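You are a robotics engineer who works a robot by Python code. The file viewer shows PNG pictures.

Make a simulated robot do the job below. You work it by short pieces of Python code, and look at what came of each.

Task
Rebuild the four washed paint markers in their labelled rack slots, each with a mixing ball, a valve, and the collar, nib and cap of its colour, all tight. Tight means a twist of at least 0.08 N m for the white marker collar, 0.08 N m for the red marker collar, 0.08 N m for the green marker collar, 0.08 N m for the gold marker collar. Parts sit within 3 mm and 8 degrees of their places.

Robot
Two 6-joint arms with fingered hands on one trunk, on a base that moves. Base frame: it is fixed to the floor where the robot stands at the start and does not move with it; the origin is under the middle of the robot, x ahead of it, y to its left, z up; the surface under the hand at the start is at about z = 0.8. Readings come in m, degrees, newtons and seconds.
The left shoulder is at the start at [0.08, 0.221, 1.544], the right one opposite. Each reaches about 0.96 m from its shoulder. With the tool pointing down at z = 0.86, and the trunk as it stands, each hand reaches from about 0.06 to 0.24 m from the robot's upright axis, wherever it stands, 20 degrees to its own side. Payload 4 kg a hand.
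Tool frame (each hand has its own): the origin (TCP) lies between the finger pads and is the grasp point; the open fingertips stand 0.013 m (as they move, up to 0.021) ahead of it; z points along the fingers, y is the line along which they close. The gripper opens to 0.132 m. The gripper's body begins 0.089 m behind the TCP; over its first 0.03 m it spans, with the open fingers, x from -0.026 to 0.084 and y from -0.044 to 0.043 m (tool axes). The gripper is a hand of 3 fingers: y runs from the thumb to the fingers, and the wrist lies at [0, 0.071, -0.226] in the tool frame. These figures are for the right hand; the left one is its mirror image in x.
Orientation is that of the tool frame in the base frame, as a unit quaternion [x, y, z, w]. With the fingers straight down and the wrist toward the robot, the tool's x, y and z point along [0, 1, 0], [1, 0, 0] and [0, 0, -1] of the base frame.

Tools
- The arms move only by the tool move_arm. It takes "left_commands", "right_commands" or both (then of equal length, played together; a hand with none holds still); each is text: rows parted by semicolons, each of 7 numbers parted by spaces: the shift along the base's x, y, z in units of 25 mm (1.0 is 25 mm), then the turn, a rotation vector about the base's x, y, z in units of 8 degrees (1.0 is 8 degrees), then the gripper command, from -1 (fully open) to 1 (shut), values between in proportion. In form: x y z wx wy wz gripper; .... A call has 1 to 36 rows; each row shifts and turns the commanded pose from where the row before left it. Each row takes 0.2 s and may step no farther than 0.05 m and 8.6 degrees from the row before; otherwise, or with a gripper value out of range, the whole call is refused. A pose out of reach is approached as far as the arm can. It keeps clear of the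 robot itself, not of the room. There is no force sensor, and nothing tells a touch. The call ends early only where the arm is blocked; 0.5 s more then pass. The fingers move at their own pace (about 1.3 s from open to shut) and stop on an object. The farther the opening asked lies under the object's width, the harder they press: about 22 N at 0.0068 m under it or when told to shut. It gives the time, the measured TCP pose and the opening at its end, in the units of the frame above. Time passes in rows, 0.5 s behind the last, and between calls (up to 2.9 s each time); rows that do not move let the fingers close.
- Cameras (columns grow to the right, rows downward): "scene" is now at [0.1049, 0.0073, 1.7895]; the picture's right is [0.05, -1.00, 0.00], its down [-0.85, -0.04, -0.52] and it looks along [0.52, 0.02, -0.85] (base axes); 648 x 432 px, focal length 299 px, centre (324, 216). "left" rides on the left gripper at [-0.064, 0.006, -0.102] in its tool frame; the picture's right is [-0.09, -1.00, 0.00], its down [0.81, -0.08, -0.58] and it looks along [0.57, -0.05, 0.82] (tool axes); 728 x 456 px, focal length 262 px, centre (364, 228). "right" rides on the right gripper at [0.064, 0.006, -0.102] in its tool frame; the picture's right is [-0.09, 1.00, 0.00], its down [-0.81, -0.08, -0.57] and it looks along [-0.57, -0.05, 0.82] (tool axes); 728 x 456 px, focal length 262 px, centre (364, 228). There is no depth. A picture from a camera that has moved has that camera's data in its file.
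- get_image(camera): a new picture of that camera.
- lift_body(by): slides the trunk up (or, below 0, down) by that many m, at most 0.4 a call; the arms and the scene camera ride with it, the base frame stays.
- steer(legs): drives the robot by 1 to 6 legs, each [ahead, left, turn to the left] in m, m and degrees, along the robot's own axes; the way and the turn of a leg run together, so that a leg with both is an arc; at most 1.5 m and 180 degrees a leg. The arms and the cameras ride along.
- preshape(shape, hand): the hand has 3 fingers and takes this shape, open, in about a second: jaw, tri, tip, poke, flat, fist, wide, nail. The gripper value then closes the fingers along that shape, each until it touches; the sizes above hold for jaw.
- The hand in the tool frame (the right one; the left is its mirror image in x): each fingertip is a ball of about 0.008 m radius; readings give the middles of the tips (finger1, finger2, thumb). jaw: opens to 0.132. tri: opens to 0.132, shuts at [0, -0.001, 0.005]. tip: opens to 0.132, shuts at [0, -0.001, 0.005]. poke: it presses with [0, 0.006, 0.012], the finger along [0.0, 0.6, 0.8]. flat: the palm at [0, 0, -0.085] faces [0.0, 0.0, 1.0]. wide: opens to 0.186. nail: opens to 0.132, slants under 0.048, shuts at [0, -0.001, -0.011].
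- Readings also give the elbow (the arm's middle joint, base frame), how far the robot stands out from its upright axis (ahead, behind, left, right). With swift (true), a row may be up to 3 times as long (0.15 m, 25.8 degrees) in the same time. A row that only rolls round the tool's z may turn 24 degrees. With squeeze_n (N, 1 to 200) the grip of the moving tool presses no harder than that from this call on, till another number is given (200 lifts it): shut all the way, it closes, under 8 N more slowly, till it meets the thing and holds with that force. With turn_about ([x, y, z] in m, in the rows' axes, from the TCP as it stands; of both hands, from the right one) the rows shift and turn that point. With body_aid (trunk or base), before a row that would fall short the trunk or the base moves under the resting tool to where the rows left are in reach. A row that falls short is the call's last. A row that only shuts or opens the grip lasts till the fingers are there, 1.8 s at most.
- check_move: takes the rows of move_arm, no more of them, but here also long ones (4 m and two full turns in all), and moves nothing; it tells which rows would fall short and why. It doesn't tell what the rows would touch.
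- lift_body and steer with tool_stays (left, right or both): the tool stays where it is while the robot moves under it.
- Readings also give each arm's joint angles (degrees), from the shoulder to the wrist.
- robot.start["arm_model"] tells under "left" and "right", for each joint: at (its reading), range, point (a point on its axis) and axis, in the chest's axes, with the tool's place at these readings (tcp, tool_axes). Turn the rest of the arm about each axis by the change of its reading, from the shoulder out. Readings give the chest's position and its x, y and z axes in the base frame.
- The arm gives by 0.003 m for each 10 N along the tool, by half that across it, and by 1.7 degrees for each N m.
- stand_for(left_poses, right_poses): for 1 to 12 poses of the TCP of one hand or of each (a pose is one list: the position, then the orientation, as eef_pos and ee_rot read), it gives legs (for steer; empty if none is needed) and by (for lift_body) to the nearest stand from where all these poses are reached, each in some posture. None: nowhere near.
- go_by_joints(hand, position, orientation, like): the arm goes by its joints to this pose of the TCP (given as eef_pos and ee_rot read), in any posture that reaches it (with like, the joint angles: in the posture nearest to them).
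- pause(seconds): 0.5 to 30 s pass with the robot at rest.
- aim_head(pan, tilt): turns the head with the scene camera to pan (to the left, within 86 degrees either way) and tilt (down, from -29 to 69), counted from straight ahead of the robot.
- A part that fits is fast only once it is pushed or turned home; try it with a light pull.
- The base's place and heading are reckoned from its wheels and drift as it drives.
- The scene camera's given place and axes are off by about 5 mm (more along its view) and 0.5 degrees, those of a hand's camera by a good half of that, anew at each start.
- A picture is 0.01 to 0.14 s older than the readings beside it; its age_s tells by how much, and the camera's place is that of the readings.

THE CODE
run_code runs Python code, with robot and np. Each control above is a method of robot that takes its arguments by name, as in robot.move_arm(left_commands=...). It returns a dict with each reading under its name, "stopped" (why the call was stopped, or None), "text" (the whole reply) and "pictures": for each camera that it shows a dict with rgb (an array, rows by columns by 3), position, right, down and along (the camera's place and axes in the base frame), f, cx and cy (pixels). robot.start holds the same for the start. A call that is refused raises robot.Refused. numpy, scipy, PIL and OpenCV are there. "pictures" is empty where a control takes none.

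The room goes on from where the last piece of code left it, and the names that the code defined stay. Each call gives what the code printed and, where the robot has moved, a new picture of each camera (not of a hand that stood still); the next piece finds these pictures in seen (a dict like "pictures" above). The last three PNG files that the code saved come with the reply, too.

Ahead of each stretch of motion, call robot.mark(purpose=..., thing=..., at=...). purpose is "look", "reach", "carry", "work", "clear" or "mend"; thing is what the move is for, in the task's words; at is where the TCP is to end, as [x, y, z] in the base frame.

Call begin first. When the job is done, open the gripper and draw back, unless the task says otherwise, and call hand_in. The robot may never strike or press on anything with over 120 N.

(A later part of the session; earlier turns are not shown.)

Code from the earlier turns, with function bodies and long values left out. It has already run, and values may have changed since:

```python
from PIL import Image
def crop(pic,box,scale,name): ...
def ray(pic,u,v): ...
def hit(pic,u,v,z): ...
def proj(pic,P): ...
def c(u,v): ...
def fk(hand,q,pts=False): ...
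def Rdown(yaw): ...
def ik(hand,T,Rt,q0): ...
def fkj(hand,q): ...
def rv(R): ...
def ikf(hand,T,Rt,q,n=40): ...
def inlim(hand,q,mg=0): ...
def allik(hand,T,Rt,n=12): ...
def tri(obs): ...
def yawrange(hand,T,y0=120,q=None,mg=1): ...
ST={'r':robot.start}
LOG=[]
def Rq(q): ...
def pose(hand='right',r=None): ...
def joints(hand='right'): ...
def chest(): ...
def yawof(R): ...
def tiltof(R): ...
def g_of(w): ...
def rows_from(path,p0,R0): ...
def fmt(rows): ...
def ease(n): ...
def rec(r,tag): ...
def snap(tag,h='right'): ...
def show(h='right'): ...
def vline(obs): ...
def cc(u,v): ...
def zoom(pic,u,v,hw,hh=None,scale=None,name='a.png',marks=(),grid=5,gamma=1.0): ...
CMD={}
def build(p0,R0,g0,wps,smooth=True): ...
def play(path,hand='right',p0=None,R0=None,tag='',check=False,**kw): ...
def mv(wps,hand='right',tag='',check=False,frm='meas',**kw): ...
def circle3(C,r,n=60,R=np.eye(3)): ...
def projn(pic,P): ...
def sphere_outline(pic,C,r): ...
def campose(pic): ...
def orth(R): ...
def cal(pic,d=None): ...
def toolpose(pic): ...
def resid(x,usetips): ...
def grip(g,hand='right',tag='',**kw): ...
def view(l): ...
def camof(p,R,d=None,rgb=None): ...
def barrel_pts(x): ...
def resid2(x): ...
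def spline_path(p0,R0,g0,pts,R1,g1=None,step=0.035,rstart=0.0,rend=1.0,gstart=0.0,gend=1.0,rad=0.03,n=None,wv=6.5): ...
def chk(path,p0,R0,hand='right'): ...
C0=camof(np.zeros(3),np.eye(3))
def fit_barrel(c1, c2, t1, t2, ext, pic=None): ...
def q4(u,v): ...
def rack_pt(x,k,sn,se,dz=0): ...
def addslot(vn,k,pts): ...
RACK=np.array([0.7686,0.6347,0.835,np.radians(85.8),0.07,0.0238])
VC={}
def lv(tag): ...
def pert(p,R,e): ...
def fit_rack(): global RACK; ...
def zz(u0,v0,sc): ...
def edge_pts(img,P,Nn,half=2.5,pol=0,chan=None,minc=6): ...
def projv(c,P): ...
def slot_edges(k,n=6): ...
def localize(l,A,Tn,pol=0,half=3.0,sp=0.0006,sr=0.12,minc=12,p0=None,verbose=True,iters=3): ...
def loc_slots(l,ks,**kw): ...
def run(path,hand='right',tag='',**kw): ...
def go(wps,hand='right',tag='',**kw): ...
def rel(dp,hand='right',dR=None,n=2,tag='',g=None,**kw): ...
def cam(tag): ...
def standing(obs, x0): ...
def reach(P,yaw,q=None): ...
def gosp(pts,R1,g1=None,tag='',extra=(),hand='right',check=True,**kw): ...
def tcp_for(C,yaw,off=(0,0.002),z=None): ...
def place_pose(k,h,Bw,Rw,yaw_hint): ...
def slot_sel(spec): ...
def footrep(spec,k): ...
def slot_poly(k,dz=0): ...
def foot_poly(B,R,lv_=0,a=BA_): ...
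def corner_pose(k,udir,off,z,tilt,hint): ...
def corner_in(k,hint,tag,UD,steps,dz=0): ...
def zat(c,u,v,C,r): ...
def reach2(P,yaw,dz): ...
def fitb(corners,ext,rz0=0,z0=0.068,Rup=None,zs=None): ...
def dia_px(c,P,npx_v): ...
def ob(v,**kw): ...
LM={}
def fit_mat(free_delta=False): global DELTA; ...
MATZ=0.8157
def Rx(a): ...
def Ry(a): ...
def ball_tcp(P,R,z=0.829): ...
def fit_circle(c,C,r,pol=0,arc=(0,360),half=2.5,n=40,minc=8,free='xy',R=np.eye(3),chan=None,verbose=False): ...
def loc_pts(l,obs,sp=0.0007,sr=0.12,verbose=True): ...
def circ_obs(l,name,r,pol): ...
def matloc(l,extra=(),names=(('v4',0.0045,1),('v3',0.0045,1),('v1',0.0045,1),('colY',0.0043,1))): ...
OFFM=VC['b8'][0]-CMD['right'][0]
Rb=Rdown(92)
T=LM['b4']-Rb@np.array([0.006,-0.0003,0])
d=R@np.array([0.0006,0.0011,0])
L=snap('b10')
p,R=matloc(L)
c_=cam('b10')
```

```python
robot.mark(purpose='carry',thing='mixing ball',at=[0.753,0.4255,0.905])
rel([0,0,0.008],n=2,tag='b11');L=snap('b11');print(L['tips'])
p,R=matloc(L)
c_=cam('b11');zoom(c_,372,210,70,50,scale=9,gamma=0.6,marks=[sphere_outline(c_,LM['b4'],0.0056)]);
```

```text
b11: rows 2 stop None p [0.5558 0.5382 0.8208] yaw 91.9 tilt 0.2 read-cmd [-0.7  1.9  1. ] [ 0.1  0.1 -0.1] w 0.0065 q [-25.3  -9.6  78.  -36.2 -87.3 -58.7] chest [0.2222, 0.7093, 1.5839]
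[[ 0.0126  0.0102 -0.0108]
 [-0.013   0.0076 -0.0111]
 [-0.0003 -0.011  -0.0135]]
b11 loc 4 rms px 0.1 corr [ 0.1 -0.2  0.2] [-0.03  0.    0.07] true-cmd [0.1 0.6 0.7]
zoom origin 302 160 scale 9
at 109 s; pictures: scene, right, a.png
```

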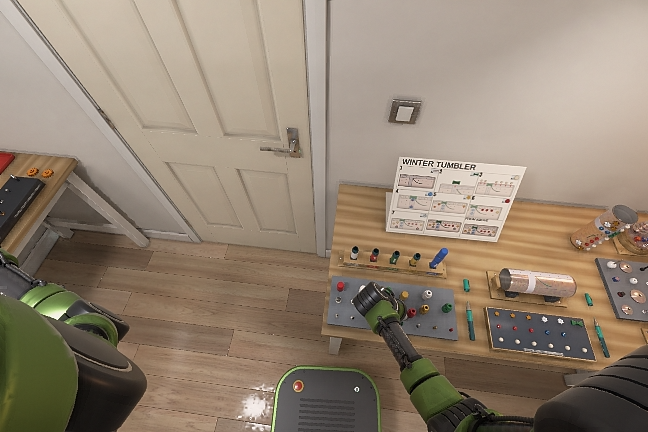

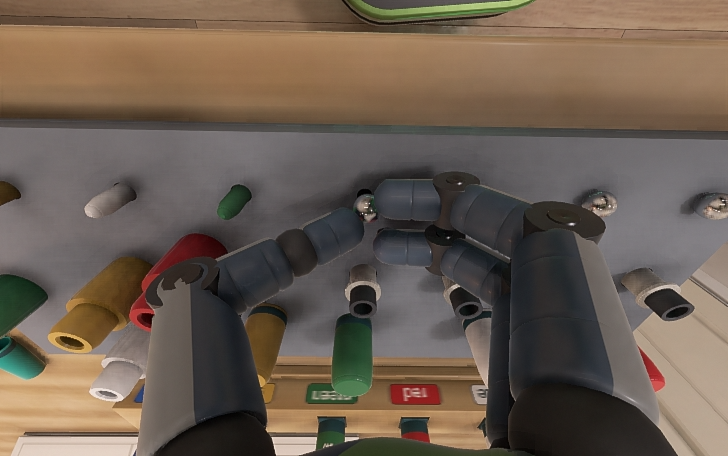

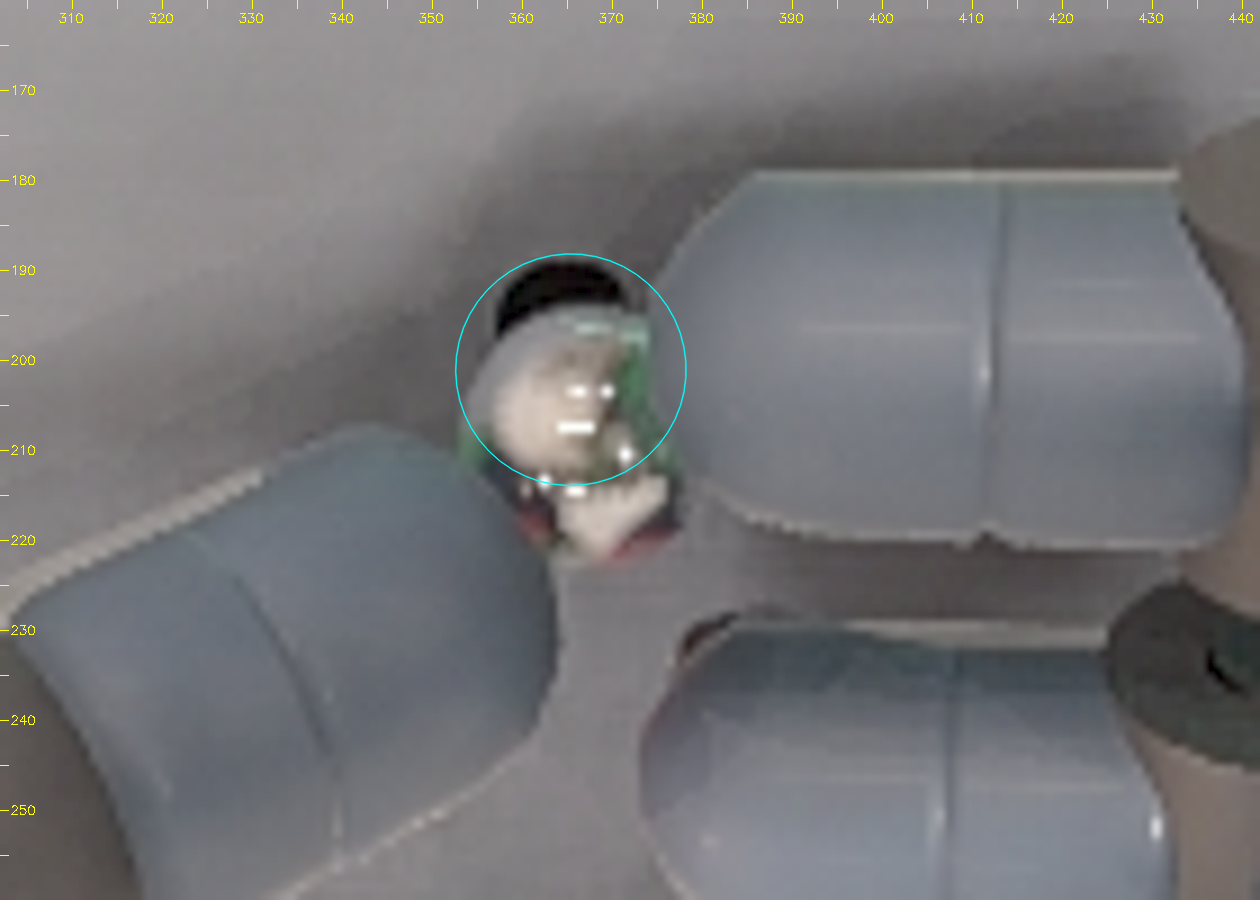

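```python
NZ=0.9045
pic=[l for l in LOG if l['tag']=='y8'][-1]
NECK={k:rack_pt(RACK,k,0,0)*[1,1,0]+[0,0,NZ] for k in 'WRGY'}
c_=cam('y8');x=fit_circle(c_,NECK['Y'],0.0092,pol=0,free='xyr',half=2,verbose=True)
BT=np.array([0.0062,-0.001,-0.0083])
def over(k,yaw,h):
    R=Rdown(yaw);return NECK[k]+[0,0,h]-R@BT,R
T,Rt=over('Y',125,0.0056+0.012);p,R=CMD['right']
gosp([p+[0,0,0.06],[0.69,0.46,0.935],T+[0,0,0.014],T],Rt,tag='b12',step=0.022,rstart=0.15,rend=0.85,rad=0.03);L=snap('b12');print(L['tips'])
c_=cam('b12');zoom(c_,372,200,70,60,scale=9,gamma=0.6,marks=[projv(c_,circle3(NECK['Y'],0.0092))]);
```

```text
circle [0.7535 0.4261 0.9045 0.0083] n 38 rms 0.29
b12: rows 14 stop None p [0.7573 0.4278 0.9148] yaw 124.9 tilt 0.3 read-cmd [-0.6 -2.1  1. ] [ 0.1  0.3 -0.1] w 0.0066 q [   0.3    6.3   77.5  -35.8  -63.2 -114.6] chest [0.2236, 0.7104, 1.5841]
[[ 0.0126  0.0102 -0.0108]
 [-0.013   0.0076 -0.0111]
 [-0.0003 -0.011  -0.0135]]
zoom origin 302 140 scale 9
at 112 s; pictures: scene, right, a.png
```

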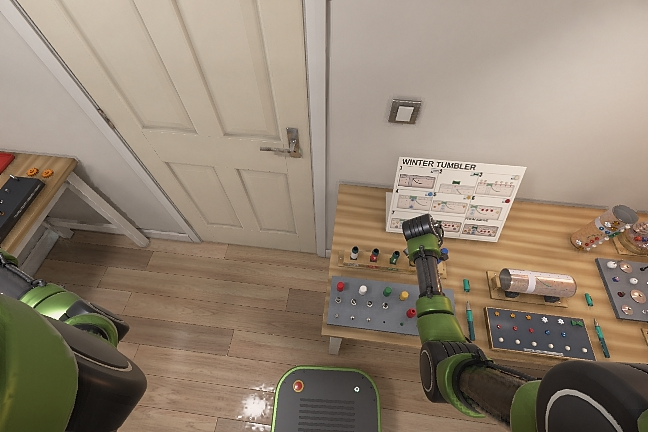

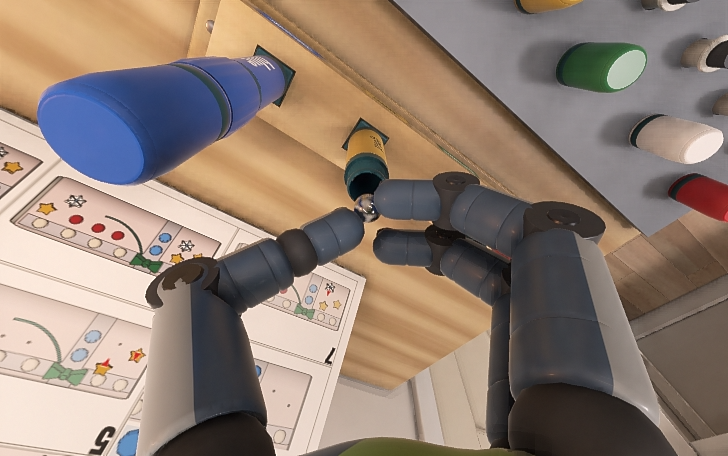

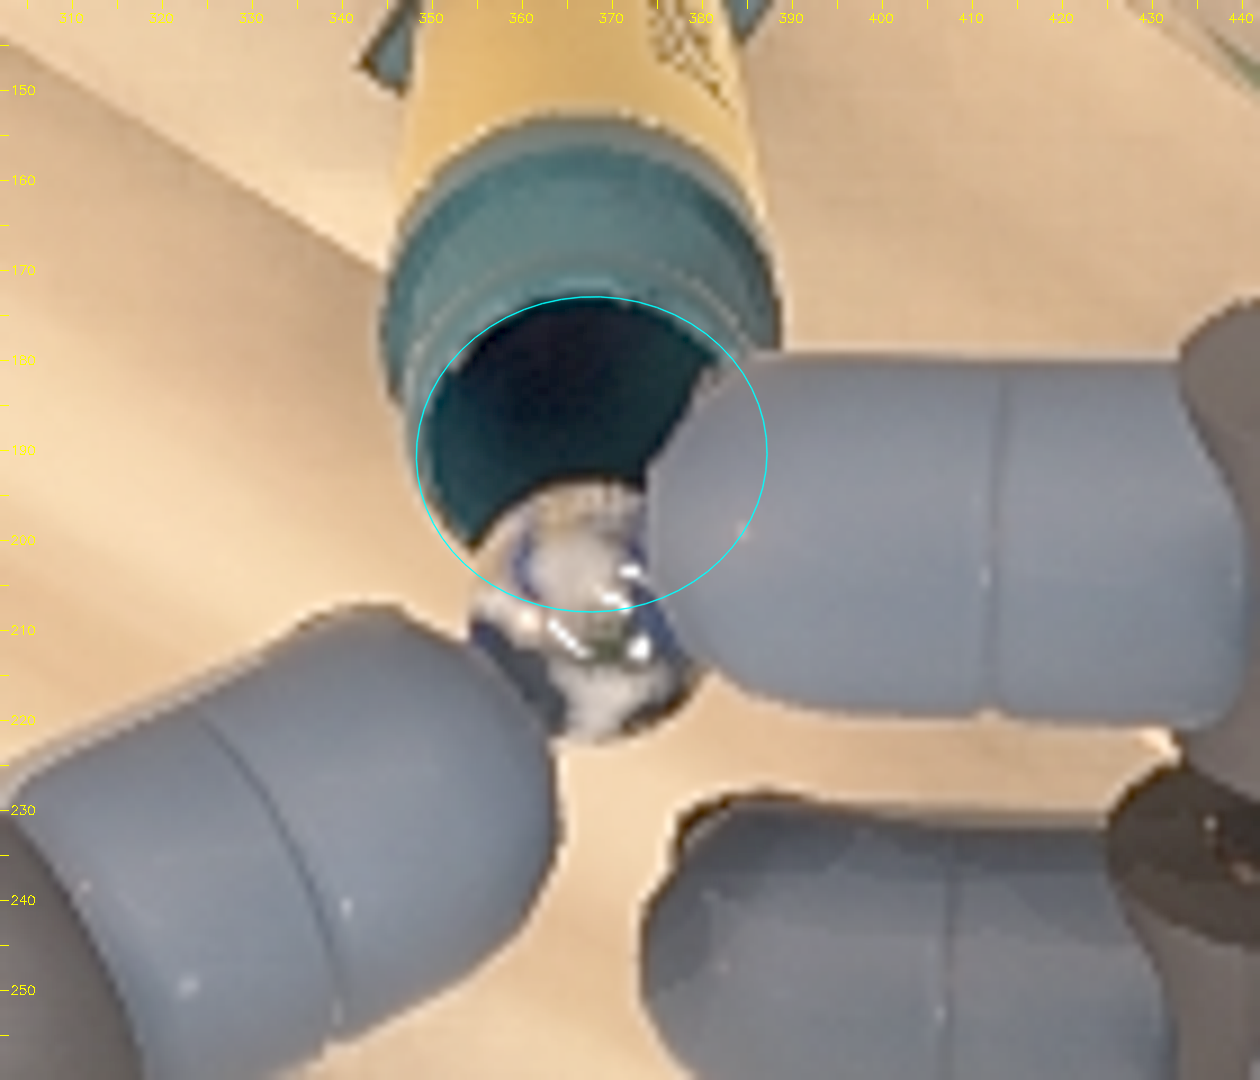

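```python
def rackloc(l,k,**kw):
    nb={'Y':'B','G':'Y','R':'G','W':'R'}[k];return localize(l,*slot_sel({nb:[0,3],k:[0,3]}),**kw)
def neck_fit(l,k,arc=(-75,75),r=0.008,free='xy',pol=1):
    c=cam(l['tag']);a0_=np.degrees(np.arctan2(*(c['position']-NECK[k])[1::-1]))
    x=fit_circle(c,NECK[k],r,pol=pol,arc=(a0_+arc[0],a0_+arc[1]),free=free,half=3.5,verbose=True,minc=5);return x
p,R=rackloc(L,'Y');x=neck_fit(L,'Y',arc=(-110,50),free='xyr');x=neck_fit(L,'Y',arc=(-110,50));print(NECK['Y'])
o,d=ray(C0,367.6,207.8);BT=o+d*(-0.0083-o[2])/d[2];print('ball in tool',BT)
e=x[:3]+[0,0,0.006+0.0015]-(p+R@BT);print('move',e, 'true-cmd',p-CMD['right'][0])
```

```text
b12 loc n 20 of 24 rms px 0.14 corr mm [0.6 0.9 0.1] [ 0.02 -0.02  0.01]
circle [0.7528 0.4254 0.9045 0.0077] n 30 rms 0.4
circle [0.753  0.4256 0.9045 0.008 ] n 29 rms 0.19
[0.75338471 0.42554183 0.9045    ]
ball in tool [ 0.00652447 -0.00067155 -0.0083    ]
move [ 0.00032197  0.00020654 -0.0106717 ] true-cmd [-0.00021781 -0.00021517  0.00057543]
at 112 s; pictures: none, as the robot has not moved
```

```python
p,R=CMD['right']
go([dict(p=p+e+[0,0,0.0003],n=2),dict(n=1),dict(g=g_of(0.016),n=1,gnow=True)],tag='b13');L=snap('b13');print(L['tips'])
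zoom(L['pic'],372,200,70,60,scale=9,gamma=0.5);
```

```text
b13: rows 4 stop None p [0.7583 0.4297 0.9042] yaw 124.9 tilt 0.3 read-cmd [ 0.1 -0.4  0.8] [ 0.3 -0.1 -0.1] w 0.0162 q [   0.2    6.7   75.4  -36.4  -61.6 -113.1] chest [0.2237, 0.7104, 1.5841]
[[ 0.012   0.0165 -0.0109]
 [-0.0126  0.0158 -0.011 ]
 [-0.0004 -0.0169 -0.0122]]
zoom origin 302 140 scale 9
at 114 s; pictures: scene, right, a.png
```

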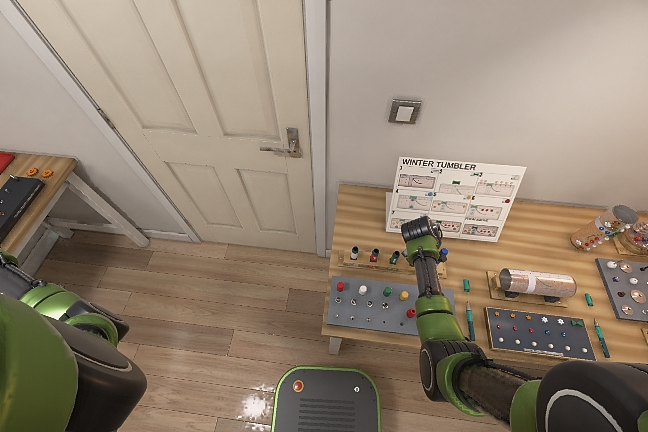

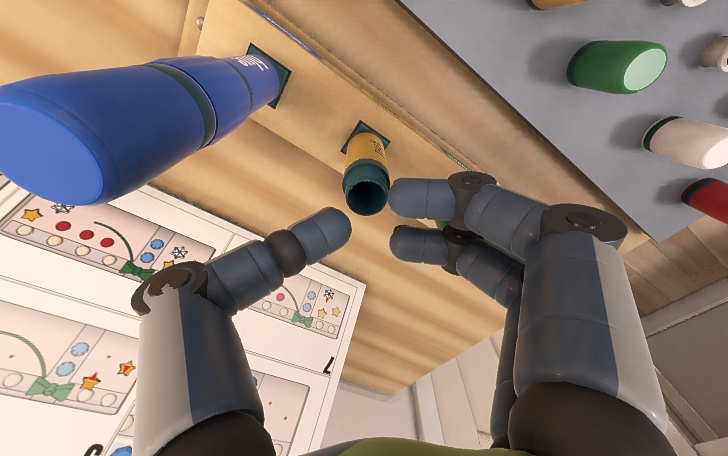

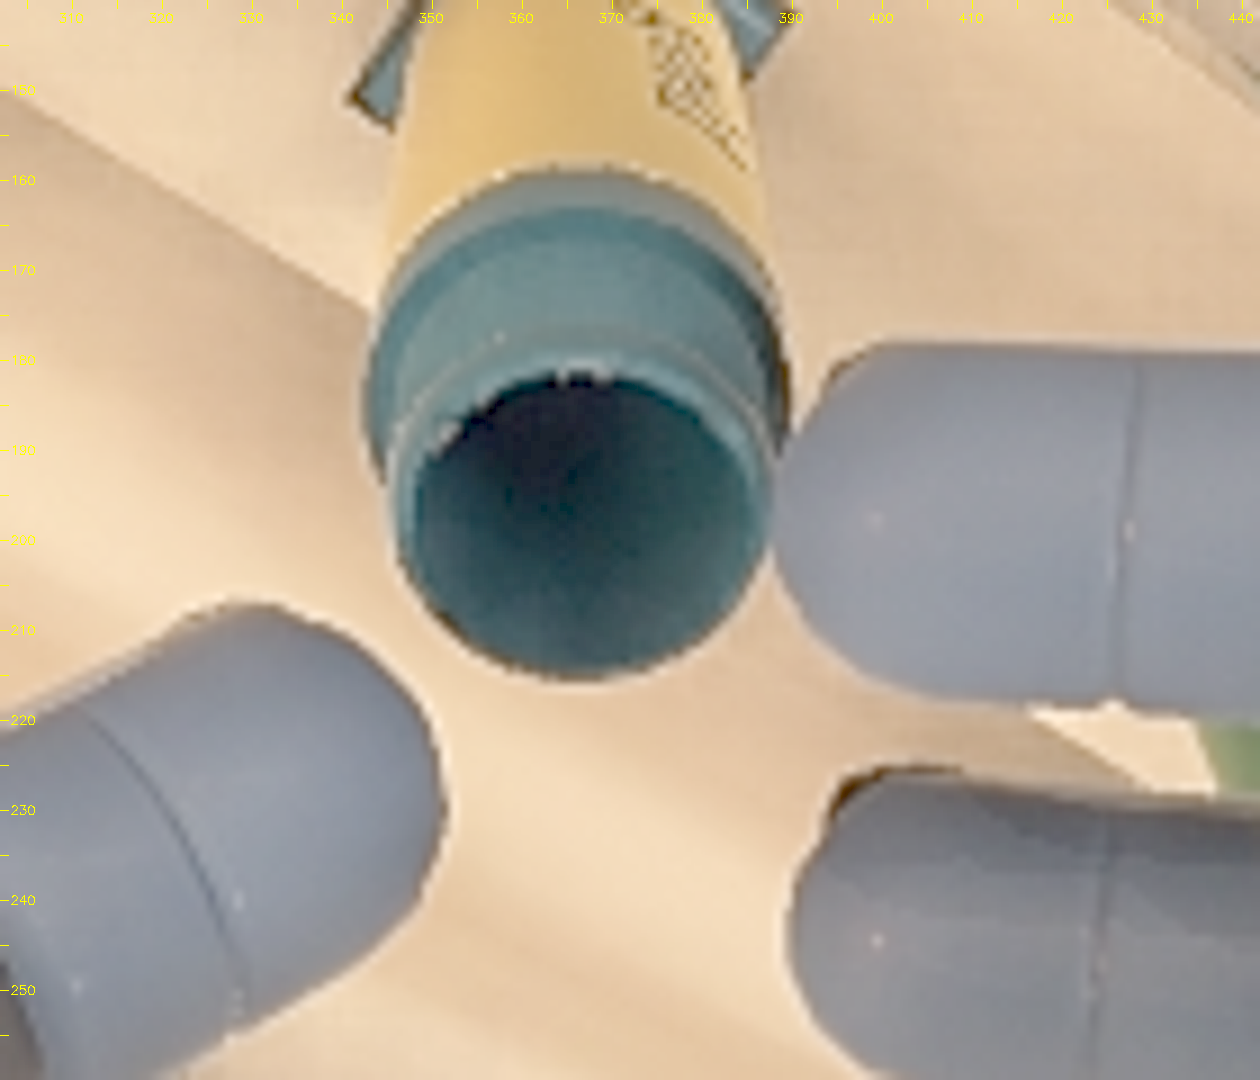

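```python
def circ_q(c,C,r,pol,half=3,arc=(0,360),minc=8):
    x=fit_circle(c,C,r,pol=pol,free='xy',half=half,arc=arc,minc=minc)
    if x is None: return None,0
    t=np.radians(np.linspace(arc[0],arc[1],40,endpoint=False));D=np.c_[np.cos(t),np.sin(t),0*t]
    U=projv(c,x[:3]+D*r);Tn=projv(c,x[:3]+D*r+1e-5*np.cross([0,0,1],D))-U;Tn/=np.linalg.norm(Tn,axis=1)[:,None];N=np.c_[Tn[:,1],-Tn[:,0]];N*=np.sign(((projv(c,x[:3]+D*r*1.01)-U)*N).sum(1))[:,None]
    off,st=edge_pts(c['rgb'],U,N,half=1.5,pol=pol);return x,np.mean((st>minc)&(np.abs(off)<0.6))
MATN={'v1':0.0045,'v2':0.0045,'v3':0.0045,'v4':0.0045,'colY':0.0044,'colG':0.0044}
def matloc(l,extra=(),names=None):
    O=list(extra);c=camof(*view(l),rgb=l['pic']['rgb']);used=[]
    for n,r in (names or MATN).items():
        u=proj(c,LM[n])
        if not(12<u[0]<716 and 12<u[1]<444): continue
        x,q=circ_q(c,LM[n],r,1)
        if x is not None and q>0.7 and np.linalg.norm(x[:2]-LM[n][:2])<0.003: O.append((LM[n],proj(c,x[:3])));used.append(n)
    print(used);return loc_pts(l,O)
def to_ball(b,yaw,tag):
    p,R=CMD['right'];Rb=Rdown(yaw);T=LM[b]-Rb@np.array([0.006,-0.0006,0]);T[2]=0.828
    robot.mark(purpose='reach',thing='mixing ball',at=[round(T[0],3),round(T[1],3),0.813])
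    mid=(p+T)/2;mid[2]=0.925
    gosp([p+[0,0,0.022],mid,T+[0.003,0,0.05],T],Rb,tag=tag,step=0.026,rstart=0.1,rend=0.8,rad=0.03)
    l=snap(tag);p,R=matloc(l);bt=R.T@(LM[b]-p);print('ball in tool',(bt*1000).round(1))
    c_=cam(tag);zoom(c_,372,200,70,50,scale=8,gamma=0.6,marks=[sphere_outline(c_,LM[b],0.006)]);return l,bt
L,bt=to_ball('b3',94,'b14')
```

```text
b14: rows 13 stop None p [0.5617 0.5871 0.8295] yaw 93.9 tilt 0.2 read-cmd [ 0.7 -0.7  1.5] [-0.   0.2 -0.1] w 0.0163 q [-33.7  -6.1  76.3 -33.9 -92.5 -54.9] chest [0.2224, 0.7098, 1.5835]
['v2', 'v3']
b14 loc 2 rms px 0.16 corr [0.  1.1 0.7] [ 0.03 -0.01 -0.01] true-cmd [ 0.4 -0.1  1.6]
ball in tool [ 6.3 -0.5  8.4]
zoom origin 302 150 scale 8
at 117 s; pictures: scene, right, a.png
```

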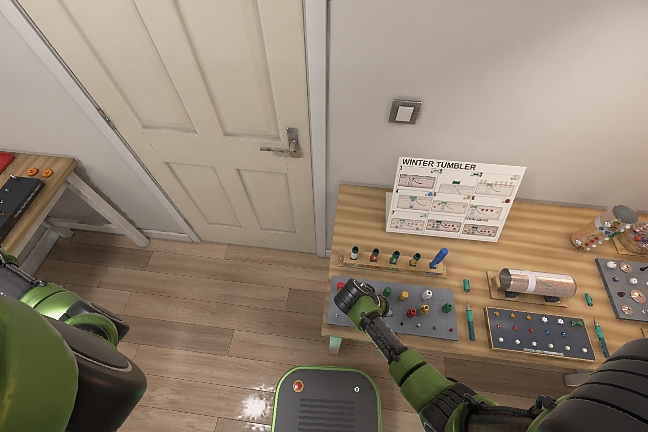

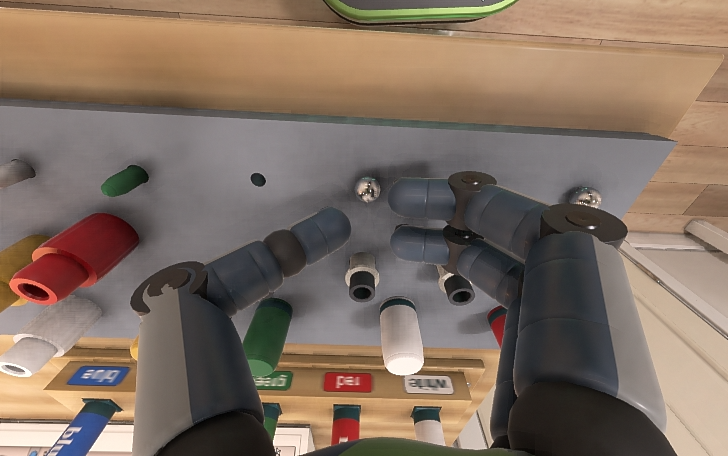

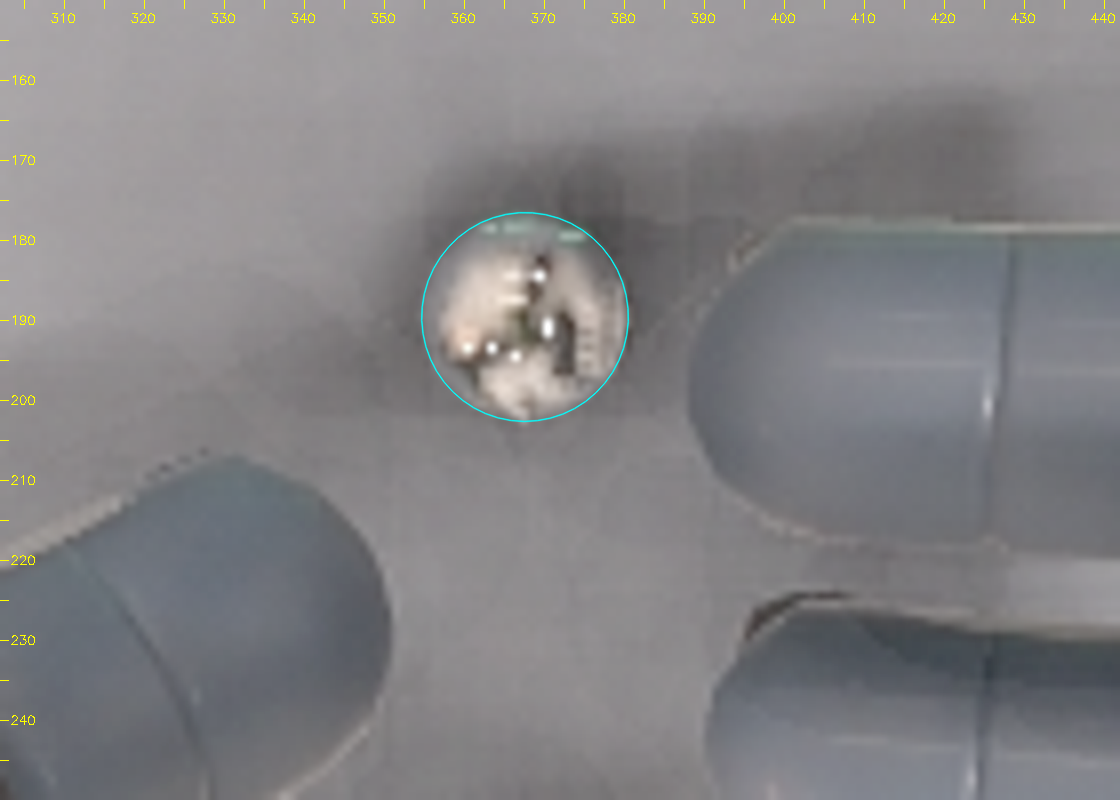

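```python
def pinch_ball(bt,tag):
    p,R=CMD['right'];d=R@np.array([bt[0]-0.006,bt[1]+0.0007,0]);d[2]=0.8115-p[2]
    go([dict(p=p+d,n=3),dict(n=1),dict(g=g_of(0.003),n=1,gnow=True)],tag=tag+'a',squeeze_n=5);l=snap(tag+'a');print(l['tips'])
    a=zoom(l['pic'],372,210,45,35,scale=10,gamma=0.6,name=None)
    robot.mark(purpose='carry',thing='mixing ball',at=(NECK[KK]).round(3).tolist())
    rel([0,0,0.012],n=2,tag=tag+'b');l=snap(tag+'b');print(l['tips'])
    b=zoom(l['pic'],372,210,45,35,scale=10,gamma=0.6,name=None);Image.fromarray(np.hstack([a,b])).save('a.png');return l
KK='G';L=pinch_ball(bt,'b15')
```

```text
b15a: rows 5 stop None p [0.5598 0.5882 0.8136] yaw 93.9 tilt 0.2 read-cmd [-0.8  0.2  2.1] [-0.   0.2 -0.1] w 0.0068 q [-34.   -4.9  72.1 -33.8 -90.  -53. ] chest [0.2223, 0.7097, 1.5835]
[[ 0.0122  0.0109 -0.011 ]
 [-0.0115  0.0088 -0.0112]
 [-0.0001 -0.0117 -0.0132]]
zoom origin 327 175 scale 10
b15b: rows 2 stop None p [0.5598 0.5869 0.8258] yaw 93.9 tilt 0.2 read-cmd [-0.8 -1.1  2.3] [-0.   0.2 -0.1] w 0.0038 q [-33.6  -5.8  75.2 -33.9 -91.7 -54.4] chest [0.2223, 0.7097, 1.5835]
[[ 0.0125  0.0099 -0.0095]
 [-0.012   0.0081 -0.0117]
 [ 0.0004 -0.0101 -0.0133]]
zoom origin 327 175 scale 10
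at 120 s; pictures: scene, right, a.png
```

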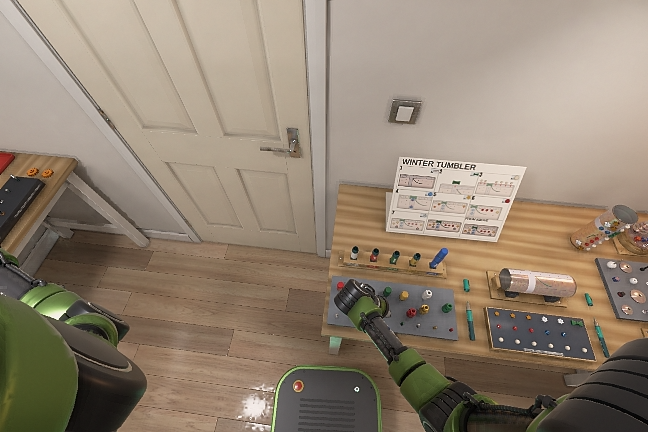

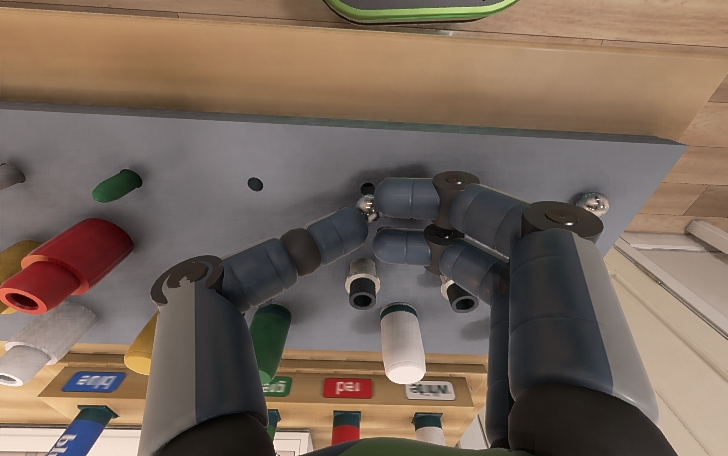

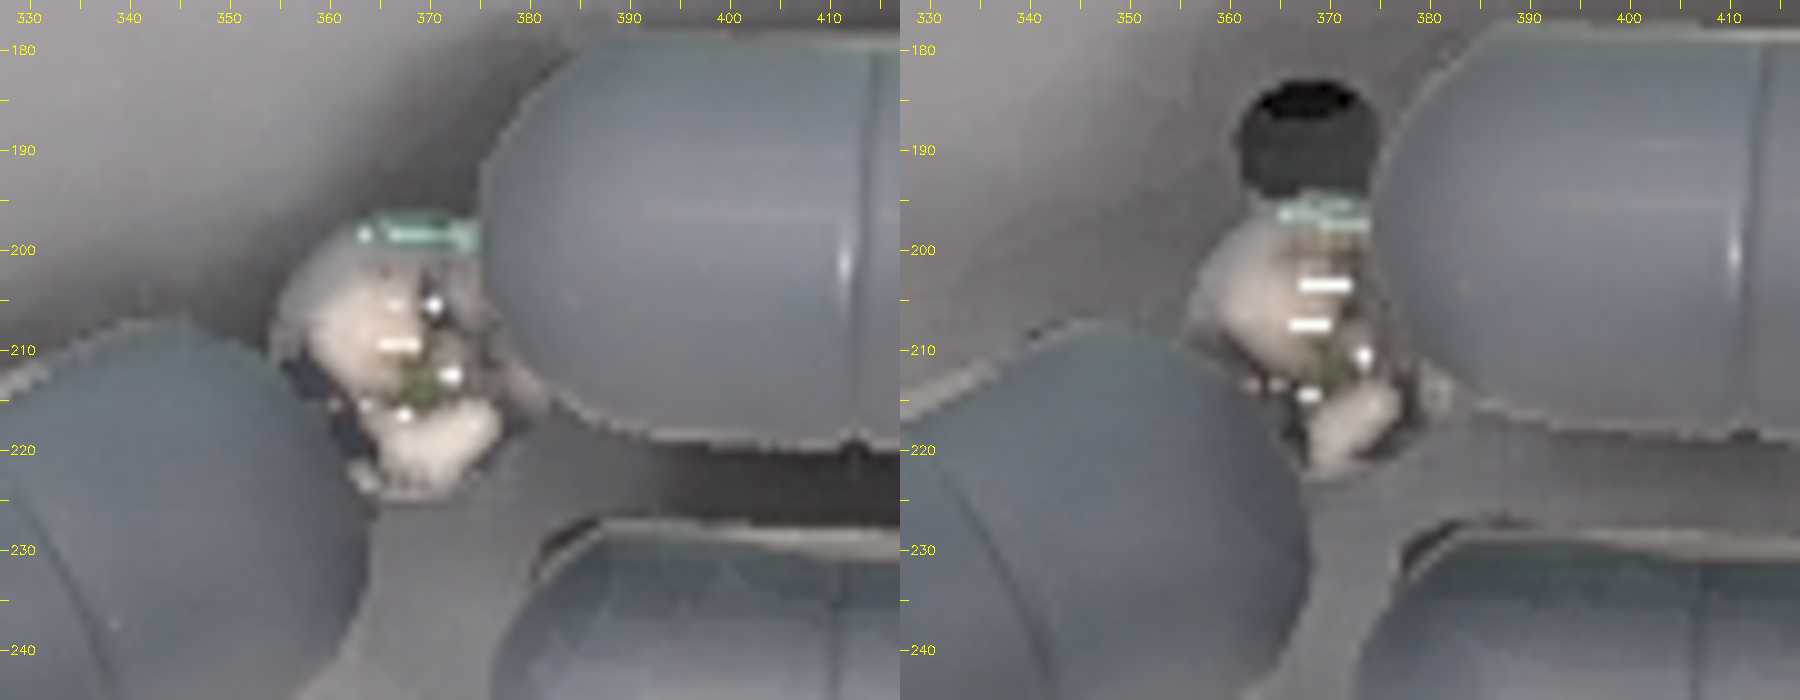

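```python
r=robot.pause(seconds=1.0);ST['r']=r;l2=snap('b15c');print(l2['tips'],l2['w'])
a=zoom(L['pic'],372,210,45,35,scale=10,gamma=0.6,name=None);b=zoom(l2['pic'],372,210,45,35,scale=10,gamma=0.6,name=None);Image.fromarray(np.hstack([a,b])).save('a.png')
```

```text
[[ 0.0125  0.0099 -0.0095]
 [-0.0115  0.0074 -0.0108]
 [ 0.0002 -0.0108 -0.012 ]] 0.0028
zoom origin 327 175 scale 10
zoom origin 327 175 scale 10
at 121 s; pictures: scene, a.png
```

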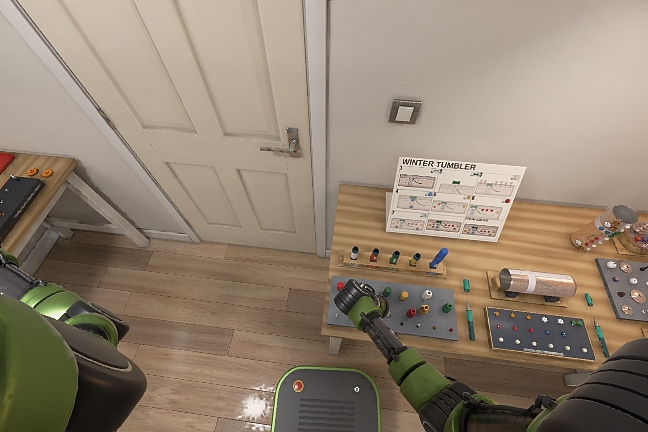

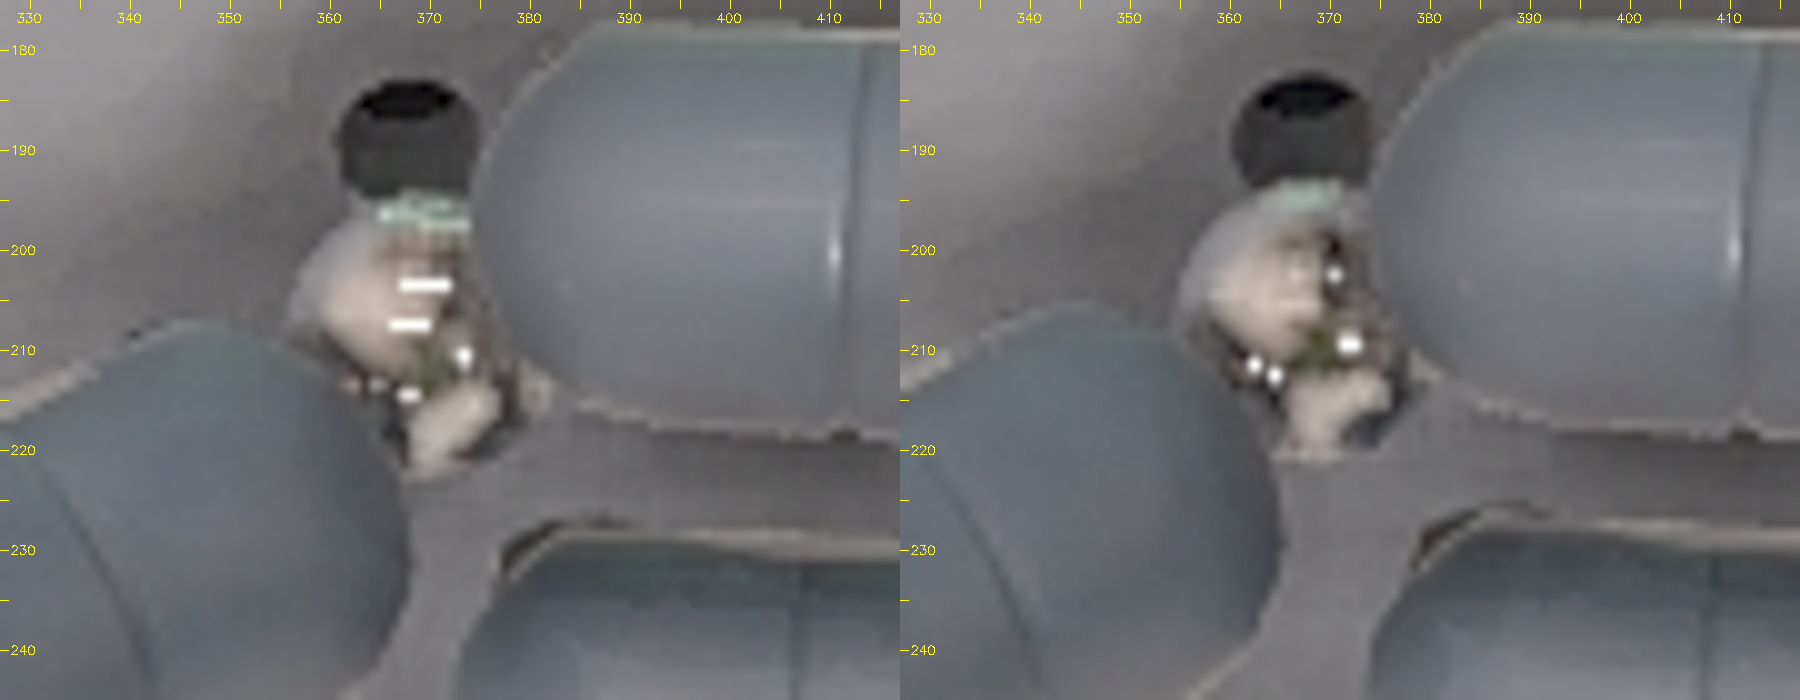

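```python
robot.mark(purpose='mend',thing='mixing ball',at=[0.560,0.588,0.813])
p,R=CMD['right']
go([dict(p=[p[0],p[1],0.8105],n=3),dict(n=2)],tag='b15d');L=snap('b15d');print(L['tips'])
p,R=matloc(L);print('hole ball in tool',(R.T@(LM['b3']-p)*1000).round(1))
c_=cam('b15d');zoom(c_,372,210,45,35,scale=12,gamma=0.6,marks=[sphere_outline(c_,LM['b3'],0.006)]);
```

```text
b15d: rows 5 stop None p [0.561  0.5888 0.8132] yaw 93.9 tilt 0.2 read-cmd [0.4 0.8 2.7] [-0.   0.2 -0.1] w 0.0035 q [-33.7  -4.8  72.  -33.9 -90.  -53.2] chest [0.2221, 0.7095, 1.5845]
[[ 0.0119  0.0093 -0.0113]
 [-0.012   0.0072 -0.0118]
 [-0.0003 -0.0107 -0.013 ]]
['v2', 'v3']
b15d loc 2 rms px 0.22 corr [-0.   0.3 -0.2] [ 0.04  0.   -0.03] true-cmd [ 0.3 -0.2  3. ]
hole ball in tool [ 5.9 -0.6 -7.7]
zoom origin 327 175 scale 12
at 123 s; pictures: scene, right, a.png
```

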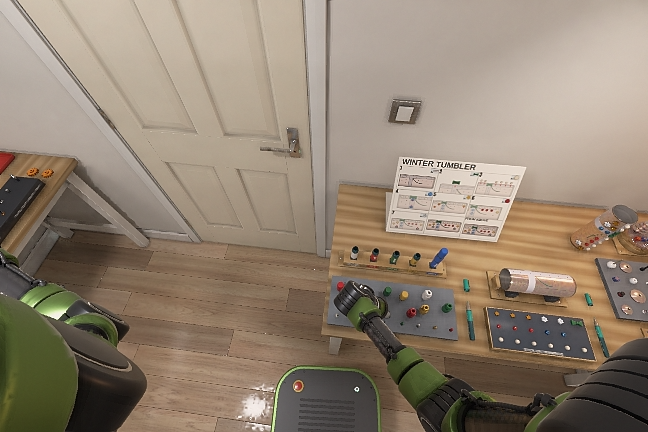

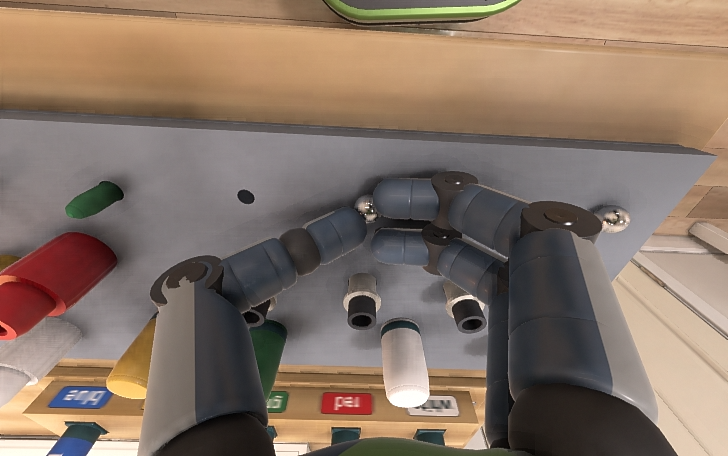

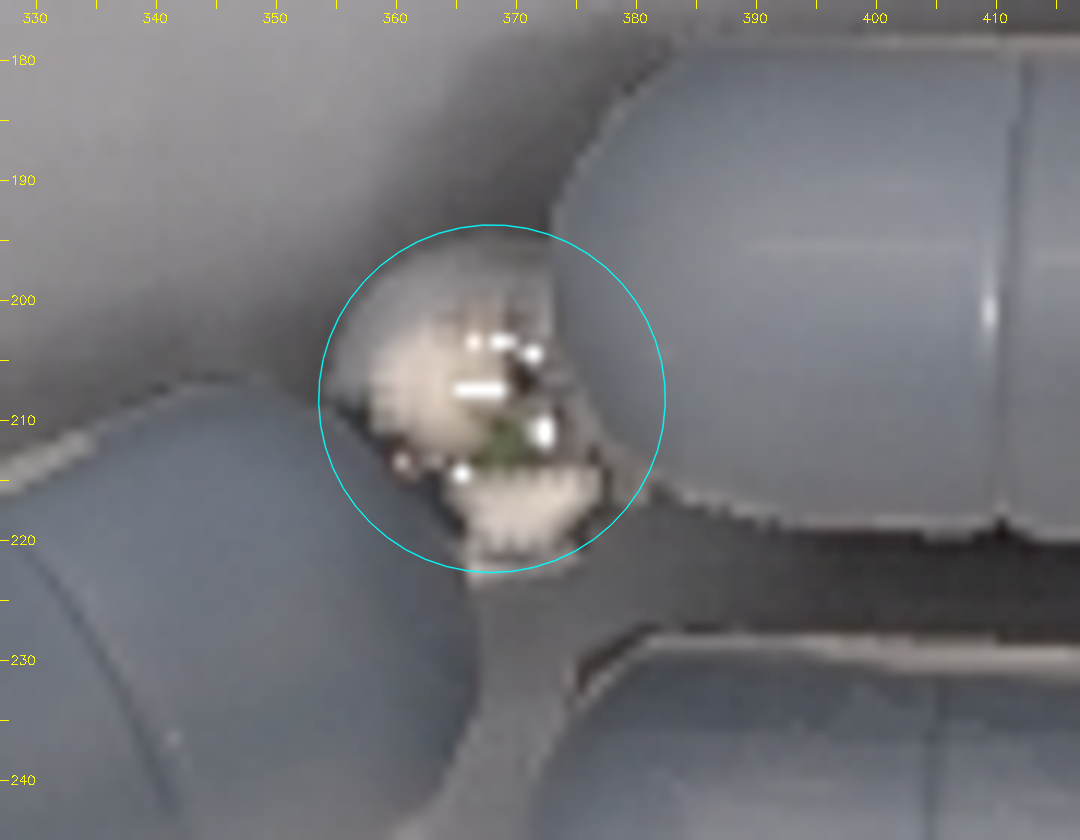

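```python
def carry_ball(k,yaw,tag):
    T,Rt=over(k,yaw,0.006+0.011);p,R=CMD['right']
    robot.mark(purpose='carry',thing='mixing ball',at=(T-[0,0,0.01]).round(3).tolist())
    mid=(p+T)/2;mid[2]=0.93
    gosp([p+[0,0,0.06],mid,T+[0,0,0.014],T],Rt,tag=tag,step=0.021,rstart=0.15,rend=0.85,rad=0.03);l=snap(tag);print(l['tips'])
    p,R=rackloc(l,k);x=neck_fit(l,k,arc=(-110,50))
    c_=cam(tag);zoom(c_,372,200,50,45,scale=10,gamma=0.6,marks=[projv(c_,circle3(x[:3],0.008)),sphere_outline(C0,BT,0.006)]);return l,x
L,xn=carry_ball('G',105,'b16')
```

```text
b16: rows 15 stop None p [0.7641 0.498  0.9131] yaw 104.9 tilt 0.2 read-cmd [-0.7  0.4 -0.1] [ 0.2  0.  -0.1] w 0.0044 q [ -9.8  12.3  69.6 -40.2 -80.3 -88.7] chest [0.2225, 0.7109, 1.5839]
[[ 0.0121  0.0109 -0.0097]
 [-0.0117  0.0083 -0.0122]
 [ 0.0004 -0.0103 -0.0124]]
b16 loc n 23 of 24 rms px 0.51 corr mm [ 0.3  0.  -0.1] [ 0.01 -0.02 -0.01]
circle [0.7586 0.4952 0.9045 0.008 ] n 28 rms 0.45
zoom origin 322 155 scale 10
at 127 s; pictures: scene, right, a.png
```

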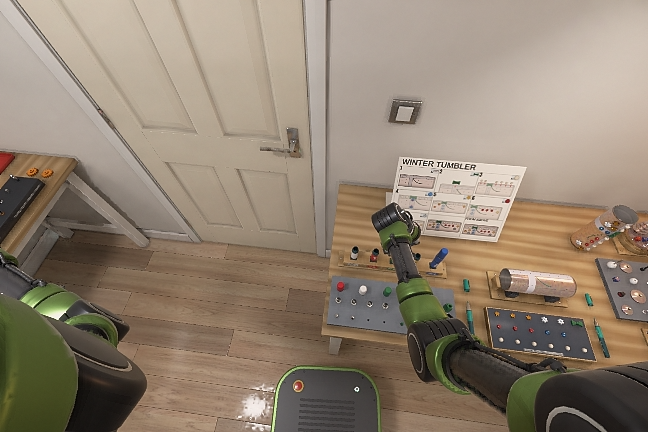

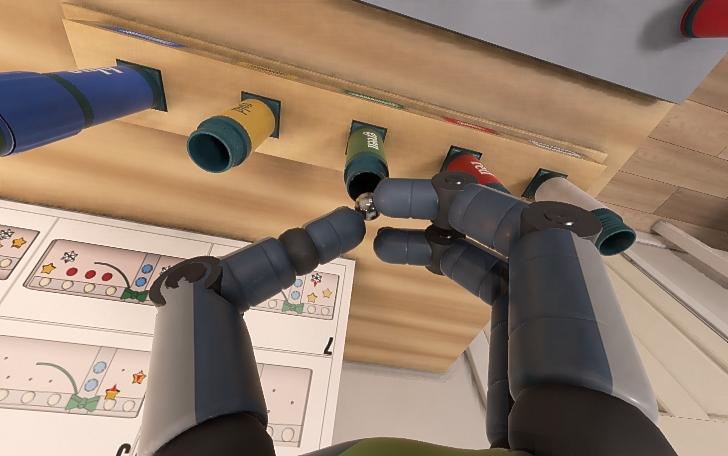

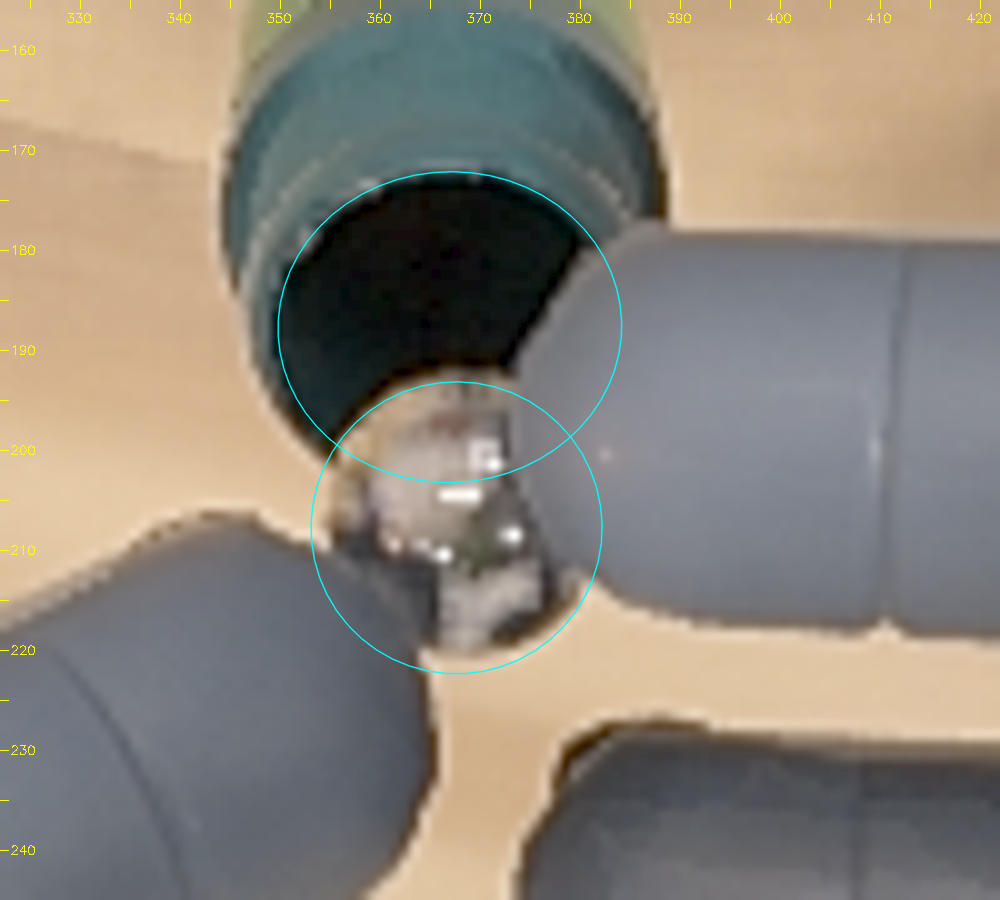

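```python
def drop_ball(xn,tag):
    p,R=VC[L['tag']];e=xn[:3]+[0,0,0.0078]-(p+R@BT);print('move',(e*1000).round(1))
    go([dict(p=CMD['right'][0]+e,n=2),dict(n=1),dict(g=g_of(0.016),n=1,gnow=True)],tag=tag);l=snap(tag);print(l['tips'])
    Image.fromarray(l['pic']['rgb']).save('b.png');return l
L=drop_ball(xn,'b17')
L,bt=to_ball('b2',97,'b18')
```

```text
move [-0.3 -0.1 -9.4]
b17: rows 4 stop None p [0.7644 0.4987 0.9044] yaw 105.1 tilt 0.2 read-cmd [-0.1  1.2  0.6] [0.2 0.  0.1] w 0.0162 q [ -9.9  12.7  67.5 -40.5 -79.1 -87.7] chest [0.2227, 0.7109, 1.5839]
[[ 0.0121  0.0162 -0.0109]
 [-0.0114  0.0153 -0.0107]
 [ 0.0002 -0.0178 -0.0127]]
b18: rows 12 stop None p [0.5657 0.639  0.8288] yaw 96.9 tilt 0.2 read-cmd [ 0.9 -1.   0.8] [-0.   0.2 -0.1] w 0.0154 q [-40.8  -1.2  71.3 -32.2 -94.4 -51.6] chest [0.2226, 0.7104, 1.5838]
['v1', 'v2']
b18 loc 2 rms px 0.18 corr [0.2 0.3 0.4] [-0.03 -0.    0.03] true-cmd [ 1.4 -0.1  2.1]
ball in tool [ 7.4 -0.4  8.7]
zoom origin 302 150 scale 8
at 131 s; pictures: scene, right, b.png, a.png
```

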